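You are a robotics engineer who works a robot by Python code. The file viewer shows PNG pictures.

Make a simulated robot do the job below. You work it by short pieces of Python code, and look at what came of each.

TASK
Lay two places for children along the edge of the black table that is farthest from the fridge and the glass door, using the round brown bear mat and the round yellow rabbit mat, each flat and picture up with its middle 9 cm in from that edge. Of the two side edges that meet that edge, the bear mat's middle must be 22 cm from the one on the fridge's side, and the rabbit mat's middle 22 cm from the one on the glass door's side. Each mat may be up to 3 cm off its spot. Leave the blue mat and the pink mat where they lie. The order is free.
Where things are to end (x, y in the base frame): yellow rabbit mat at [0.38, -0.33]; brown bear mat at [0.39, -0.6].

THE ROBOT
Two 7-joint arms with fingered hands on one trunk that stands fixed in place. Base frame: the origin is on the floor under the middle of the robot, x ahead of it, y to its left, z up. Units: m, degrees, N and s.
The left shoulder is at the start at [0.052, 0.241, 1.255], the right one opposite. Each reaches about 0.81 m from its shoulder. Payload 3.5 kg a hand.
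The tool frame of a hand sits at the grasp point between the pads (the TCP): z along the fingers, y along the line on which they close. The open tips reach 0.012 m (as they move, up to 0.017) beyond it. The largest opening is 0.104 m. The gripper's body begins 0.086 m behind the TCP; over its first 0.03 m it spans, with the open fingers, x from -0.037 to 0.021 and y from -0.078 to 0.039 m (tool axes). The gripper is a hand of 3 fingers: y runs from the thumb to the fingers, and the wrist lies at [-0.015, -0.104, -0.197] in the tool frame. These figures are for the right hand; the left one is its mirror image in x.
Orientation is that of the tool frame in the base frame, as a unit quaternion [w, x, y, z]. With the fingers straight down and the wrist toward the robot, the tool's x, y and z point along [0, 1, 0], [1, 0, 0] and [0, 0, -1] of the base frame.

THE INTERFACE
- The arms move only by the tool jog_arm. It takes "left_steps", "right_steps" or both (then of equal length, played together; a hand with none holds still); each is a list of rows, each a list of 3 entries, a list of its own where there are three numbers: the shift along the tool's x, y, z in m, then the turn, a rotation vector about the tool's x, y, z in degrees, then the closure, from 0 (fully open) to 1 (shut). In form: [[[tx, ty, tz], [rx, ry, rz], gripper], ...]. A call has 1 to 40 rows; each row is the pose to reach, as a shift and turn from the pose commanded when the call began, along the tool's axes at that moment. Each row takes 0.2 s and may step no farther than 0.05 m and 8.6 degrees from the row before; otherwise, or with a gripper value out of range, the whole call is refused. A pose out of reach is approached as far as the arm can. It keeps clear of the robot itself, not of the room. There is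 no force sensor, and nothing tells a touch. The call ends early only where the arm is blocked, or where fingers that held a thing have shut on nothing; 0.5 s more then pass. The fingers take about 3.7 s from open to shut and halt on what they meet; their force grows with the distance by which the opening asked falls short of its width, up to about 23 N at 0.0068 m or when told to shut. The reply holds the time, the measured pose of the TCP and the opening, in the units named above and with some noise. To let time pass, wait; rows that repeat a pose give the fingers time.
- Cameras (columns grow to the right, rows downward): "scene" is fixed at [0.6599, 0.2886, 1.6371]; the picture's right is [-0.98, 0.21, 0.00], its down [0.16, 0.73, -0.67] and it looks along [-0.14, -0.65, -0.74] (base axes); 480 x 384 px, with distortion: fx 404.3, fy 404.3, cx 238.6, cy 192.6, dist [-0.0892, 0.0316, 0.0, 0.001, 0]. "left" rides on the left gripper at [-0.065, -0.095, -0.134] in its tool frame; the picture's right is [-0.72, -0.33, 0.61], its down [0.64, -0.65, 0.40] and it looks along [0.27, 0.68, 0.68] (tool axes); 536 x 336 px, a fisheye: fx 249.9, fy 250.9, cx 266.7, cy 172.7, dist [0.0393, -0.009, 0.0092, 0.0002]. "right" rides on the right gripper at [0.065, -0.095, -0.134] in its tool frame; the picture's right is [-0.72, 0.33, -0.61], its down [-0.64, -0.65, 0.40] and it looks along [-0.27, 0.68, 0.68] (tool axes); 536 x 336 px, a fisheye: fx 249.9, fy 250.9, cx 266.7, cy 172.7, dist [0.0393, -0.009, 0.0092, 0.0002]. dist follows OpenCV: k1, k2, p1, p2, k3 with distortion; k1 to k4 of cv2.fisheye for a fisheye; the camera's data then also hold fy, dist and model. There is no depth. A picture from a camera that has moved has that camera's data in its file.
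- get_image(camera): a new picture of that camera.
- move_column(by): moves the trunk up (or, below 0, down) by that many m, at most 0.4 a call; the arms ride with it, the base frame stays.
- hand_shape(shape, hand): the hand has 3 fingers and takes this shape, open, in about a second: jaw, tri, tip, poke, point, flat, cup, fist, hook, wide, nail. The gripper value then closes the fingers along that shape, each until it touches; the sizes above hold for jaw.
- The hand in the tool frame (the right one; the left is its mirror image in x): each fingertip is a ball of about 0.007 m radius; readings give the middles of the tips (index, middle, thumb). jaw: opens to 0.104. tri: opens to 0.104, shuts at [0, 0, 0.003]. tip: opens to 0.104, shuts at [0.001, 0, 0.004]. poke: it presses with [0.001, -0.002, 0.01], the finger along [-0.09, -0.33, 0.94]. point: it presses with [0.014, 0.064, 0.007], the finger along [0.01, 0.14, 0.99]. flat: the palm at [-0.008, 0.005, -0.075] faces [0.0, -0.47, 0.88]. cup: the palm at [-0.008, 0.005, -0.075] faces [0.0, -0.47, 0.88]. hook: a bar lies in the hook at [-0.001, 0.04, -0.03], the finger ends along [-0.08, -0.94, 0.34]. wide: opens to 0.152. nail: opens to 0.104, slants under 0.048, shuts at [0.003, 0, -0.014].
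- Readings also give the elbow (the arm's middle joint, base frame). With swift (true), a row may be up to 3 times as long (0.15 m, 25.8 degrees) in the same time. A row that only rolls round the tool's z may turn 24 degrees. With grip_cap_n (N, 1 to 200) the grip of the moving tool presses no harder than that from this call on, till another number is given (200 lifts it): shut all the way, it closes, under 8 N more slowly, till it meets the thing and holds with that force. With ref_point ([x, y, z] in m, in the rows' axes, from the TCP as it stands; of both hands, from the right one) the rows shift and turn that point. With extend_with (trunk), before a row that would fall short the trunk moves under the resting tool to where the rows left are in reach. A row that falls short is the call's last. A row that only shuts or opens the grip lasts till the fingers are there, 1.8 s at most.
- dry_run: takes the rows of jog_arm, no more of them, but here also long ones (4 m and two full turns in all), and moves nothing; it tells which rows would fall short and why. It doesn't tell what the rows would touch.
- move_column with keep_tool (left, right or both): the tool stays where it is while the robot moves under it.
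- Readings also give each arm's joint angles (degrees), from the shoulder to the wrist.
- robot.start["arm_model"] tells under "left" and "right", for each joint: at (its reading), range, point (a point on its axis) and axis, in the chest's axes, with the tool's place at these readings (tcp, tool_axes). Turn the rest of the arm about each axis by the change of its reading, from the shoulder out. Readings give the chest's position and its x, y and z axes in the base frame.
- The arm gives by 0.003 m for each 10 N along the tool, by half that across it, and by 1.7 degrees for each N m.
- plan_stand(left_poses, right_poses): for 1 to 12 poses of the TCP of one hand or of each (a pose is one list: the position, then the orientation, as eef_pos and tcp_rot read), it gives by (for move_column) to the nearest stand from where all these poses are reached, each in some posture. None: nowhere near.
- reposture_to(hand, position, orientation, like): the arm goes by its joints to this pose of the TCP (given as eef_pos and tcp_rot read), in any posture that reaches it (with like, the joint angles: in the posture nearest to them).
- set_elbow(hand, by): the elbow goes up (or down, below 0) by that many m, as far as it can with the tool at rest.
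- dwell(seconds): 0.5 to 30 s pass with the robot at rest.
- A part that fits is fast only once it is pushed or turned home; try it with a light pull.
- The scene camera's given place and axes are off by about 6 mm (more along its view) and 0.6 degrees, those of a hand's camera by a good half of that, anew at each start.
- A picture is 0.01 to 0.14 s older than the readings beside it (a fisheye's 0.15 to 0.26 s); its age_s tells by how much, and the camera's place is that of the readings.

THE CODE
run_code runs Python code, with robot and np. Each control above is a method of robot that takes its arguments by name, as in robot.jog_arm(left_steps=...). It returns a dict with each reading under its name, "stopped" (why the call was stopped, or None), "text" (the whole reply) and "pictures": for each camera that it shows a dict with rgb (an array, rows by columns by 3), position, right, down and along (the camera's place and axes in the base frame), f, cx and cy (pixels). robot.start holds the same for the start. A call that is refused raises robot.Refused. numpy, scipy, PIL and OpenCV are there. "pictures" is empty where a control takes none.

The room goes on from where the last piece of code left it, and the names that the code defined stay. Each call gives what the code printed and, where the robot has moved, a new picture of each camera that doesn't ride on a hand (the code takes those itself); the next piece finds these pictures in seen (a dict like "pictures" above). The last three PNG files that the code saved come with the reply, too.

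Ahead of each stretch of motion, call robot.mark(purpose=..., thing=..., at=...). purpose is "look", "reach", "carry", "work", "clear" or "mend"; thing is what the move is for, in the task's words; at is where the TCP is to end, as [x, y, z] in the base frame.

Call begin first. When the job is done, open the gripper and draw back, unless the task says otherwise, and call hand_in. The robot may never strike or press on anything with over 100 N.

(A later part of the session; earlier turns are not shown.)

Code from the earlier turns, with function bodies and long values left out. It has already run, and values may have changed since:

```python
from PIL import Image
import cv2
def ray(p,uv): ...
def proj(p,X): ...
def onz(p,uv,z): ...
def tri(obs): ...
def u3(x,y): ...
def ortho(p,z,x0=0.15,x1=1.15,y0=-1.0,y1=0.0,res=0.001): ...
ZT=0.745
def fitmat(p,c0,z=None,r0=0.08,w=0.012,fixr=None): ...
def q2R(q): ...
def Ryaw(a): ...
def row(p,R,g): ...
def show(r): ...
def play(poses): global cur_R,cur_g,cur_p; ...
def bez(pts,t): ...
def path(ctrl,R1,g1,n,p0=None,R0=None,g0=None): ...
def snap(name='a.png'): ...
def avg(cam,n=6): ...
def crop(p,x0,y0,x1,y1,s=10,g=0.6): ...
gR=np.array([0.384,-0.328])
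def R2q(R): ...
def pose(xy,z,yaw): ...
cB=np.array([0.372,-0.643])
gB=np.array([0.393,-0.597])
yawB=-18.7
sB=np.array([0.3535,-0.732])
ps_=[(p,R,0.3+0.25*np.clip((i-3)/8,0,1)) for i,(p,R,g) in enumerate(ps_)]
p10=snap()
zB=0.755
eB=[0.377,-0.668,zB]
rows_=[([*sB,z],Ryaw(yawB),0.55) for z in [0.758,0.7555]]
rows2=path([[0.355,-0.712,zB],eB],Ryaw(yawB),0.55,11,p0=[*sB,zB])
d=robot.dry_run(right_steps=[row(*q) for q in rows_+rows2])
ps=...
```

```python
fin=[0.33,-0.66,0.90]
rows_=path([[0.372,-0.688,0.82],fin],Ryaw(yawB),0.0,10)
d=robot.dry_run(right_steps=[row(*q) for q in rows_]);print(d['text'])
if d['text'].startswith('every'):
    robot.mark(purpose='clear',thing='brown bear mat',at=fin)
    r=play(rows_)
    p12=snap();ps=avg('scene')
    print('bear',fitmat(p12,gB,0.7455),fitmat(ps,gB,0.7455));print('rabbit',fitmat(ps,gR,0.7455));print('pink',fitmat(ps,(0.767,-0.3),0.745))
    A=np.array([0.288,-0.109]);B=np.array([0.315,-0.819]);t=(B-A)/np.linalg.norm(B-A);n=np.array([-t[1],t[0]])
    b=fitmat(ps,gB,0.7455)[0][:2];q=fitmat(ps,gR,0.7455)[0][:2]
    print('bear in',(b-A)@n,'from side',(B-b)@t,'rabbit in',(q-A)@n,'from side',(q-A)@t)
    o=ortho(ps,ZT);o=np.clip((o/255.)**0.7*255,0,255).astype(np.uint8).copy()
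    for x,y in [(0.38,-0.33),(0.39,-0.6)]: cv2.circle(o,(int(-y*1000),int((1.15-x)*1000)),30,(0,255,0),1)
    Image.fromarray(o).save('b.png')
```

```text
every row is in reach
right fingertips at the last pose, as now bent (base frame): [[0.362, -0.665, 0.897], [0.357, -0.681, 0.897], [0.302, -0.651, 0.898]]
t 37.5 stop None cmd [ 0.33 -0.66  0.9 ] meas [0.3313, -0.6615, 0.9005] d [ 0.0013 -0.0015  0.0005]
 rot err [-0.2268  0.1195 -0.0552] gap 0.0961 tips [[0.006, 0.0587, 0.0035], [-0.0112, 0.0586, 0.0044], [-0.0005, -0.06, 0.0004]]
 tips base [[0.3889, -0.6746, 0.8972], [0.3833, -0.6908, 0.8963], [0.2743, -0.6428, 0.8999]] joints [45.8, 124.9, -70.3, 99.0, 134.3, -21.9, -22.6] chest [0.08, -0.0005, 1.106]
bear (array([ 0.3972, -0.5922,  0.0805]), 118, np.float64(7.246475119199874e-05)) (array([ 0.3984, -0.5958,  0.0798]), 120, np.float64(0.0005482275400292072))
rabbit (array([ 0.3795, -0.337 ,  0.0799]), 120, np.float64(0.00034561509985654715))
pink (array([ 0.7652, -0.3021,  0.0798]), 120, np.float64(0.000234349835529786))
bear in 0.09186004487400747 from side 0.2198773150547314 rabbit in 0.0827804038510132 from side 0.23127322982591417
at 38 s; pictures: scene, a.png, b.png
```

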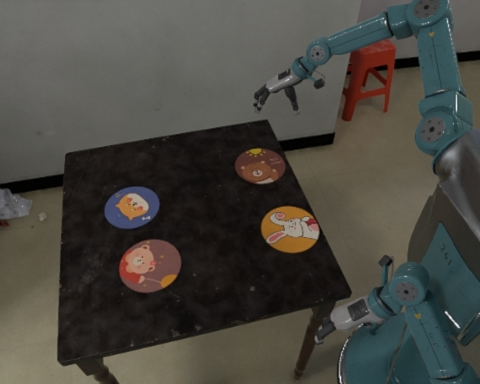

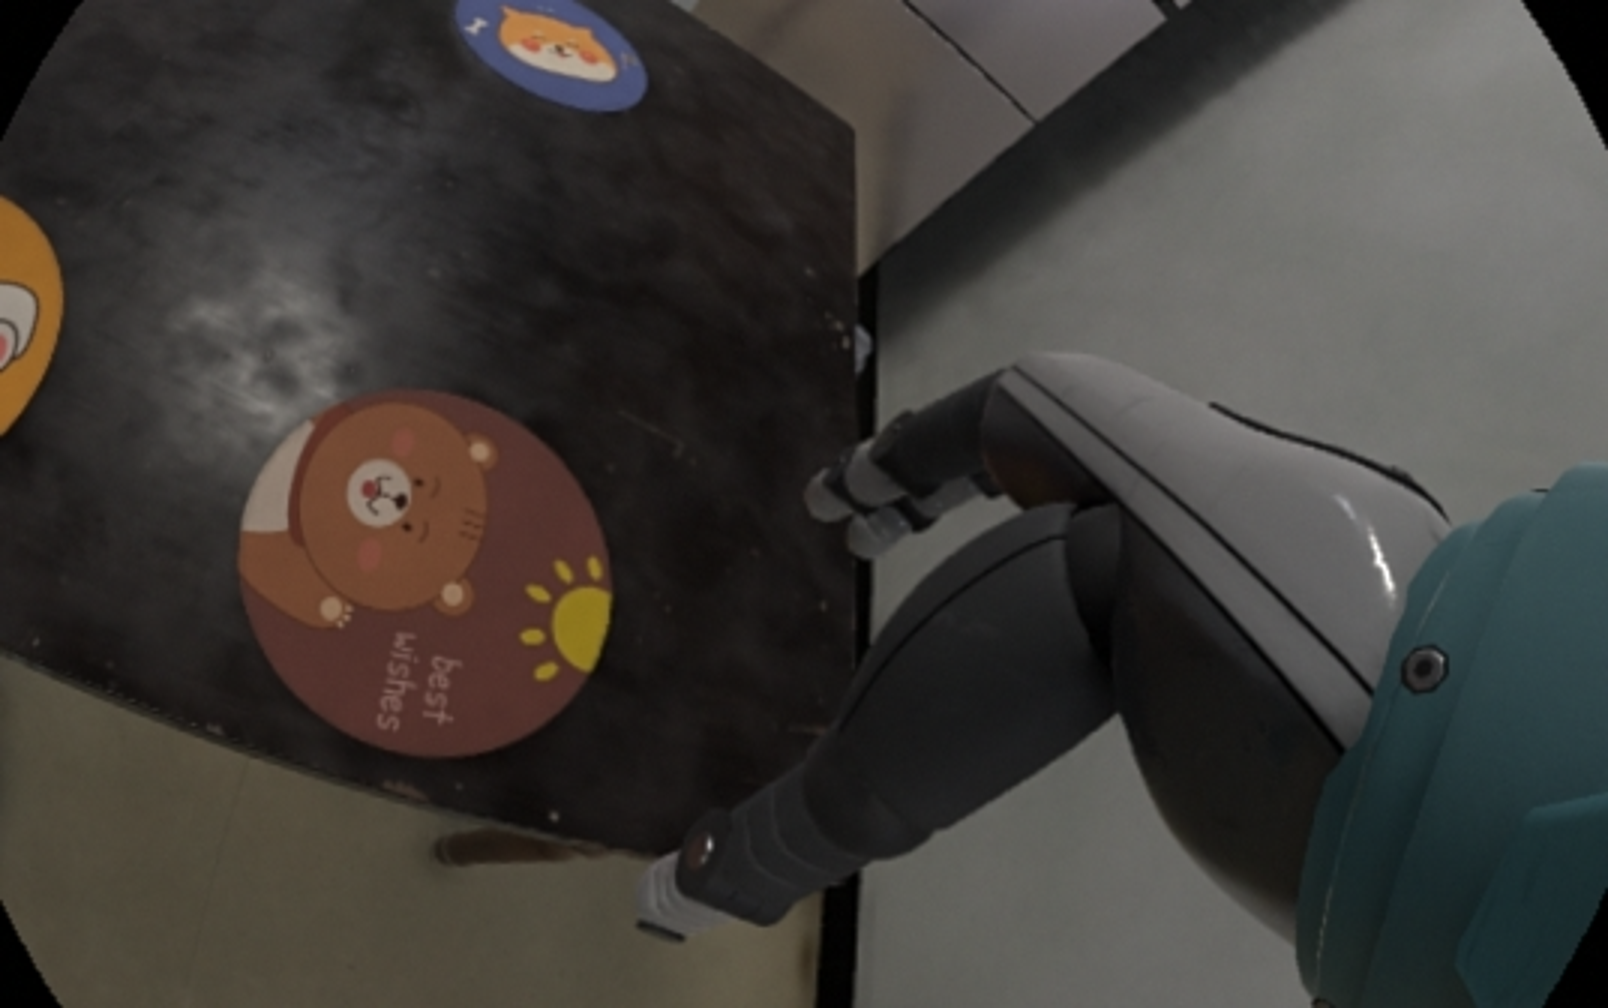

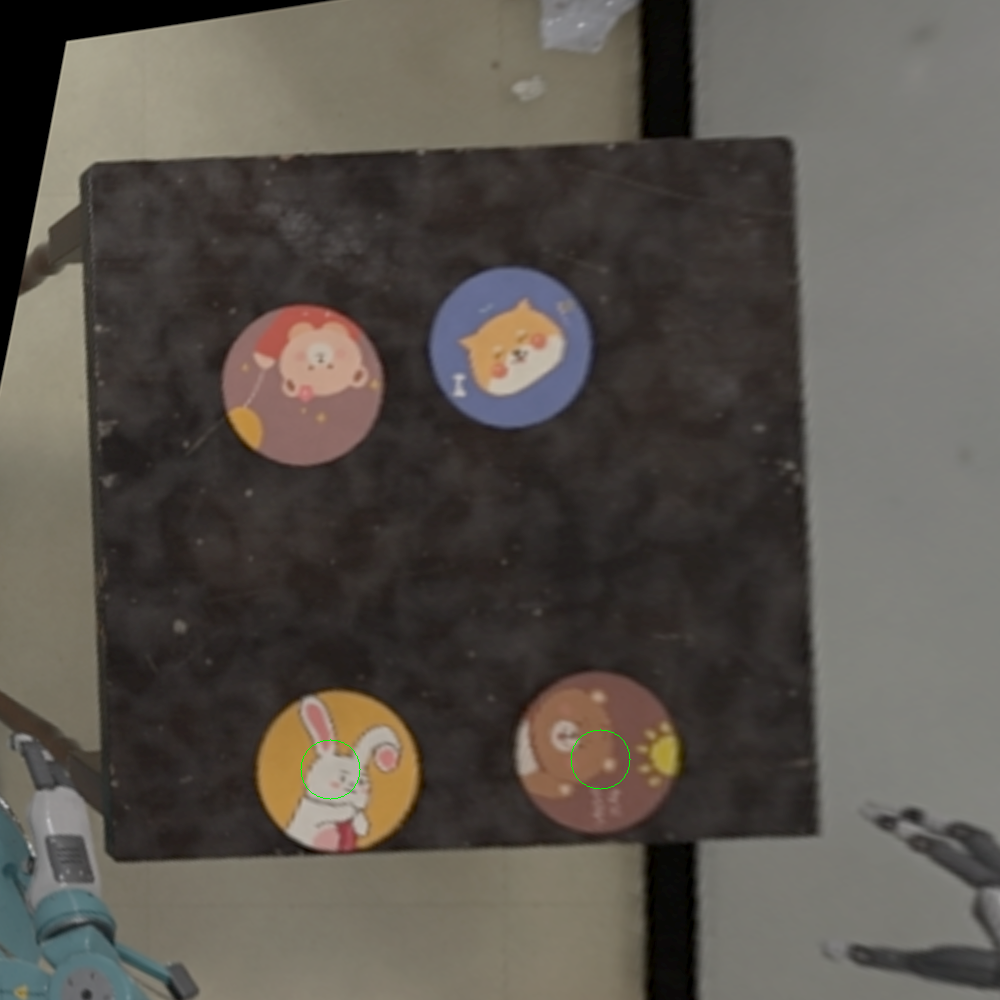

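Request:
hand_in()

```text
Handed in.
```

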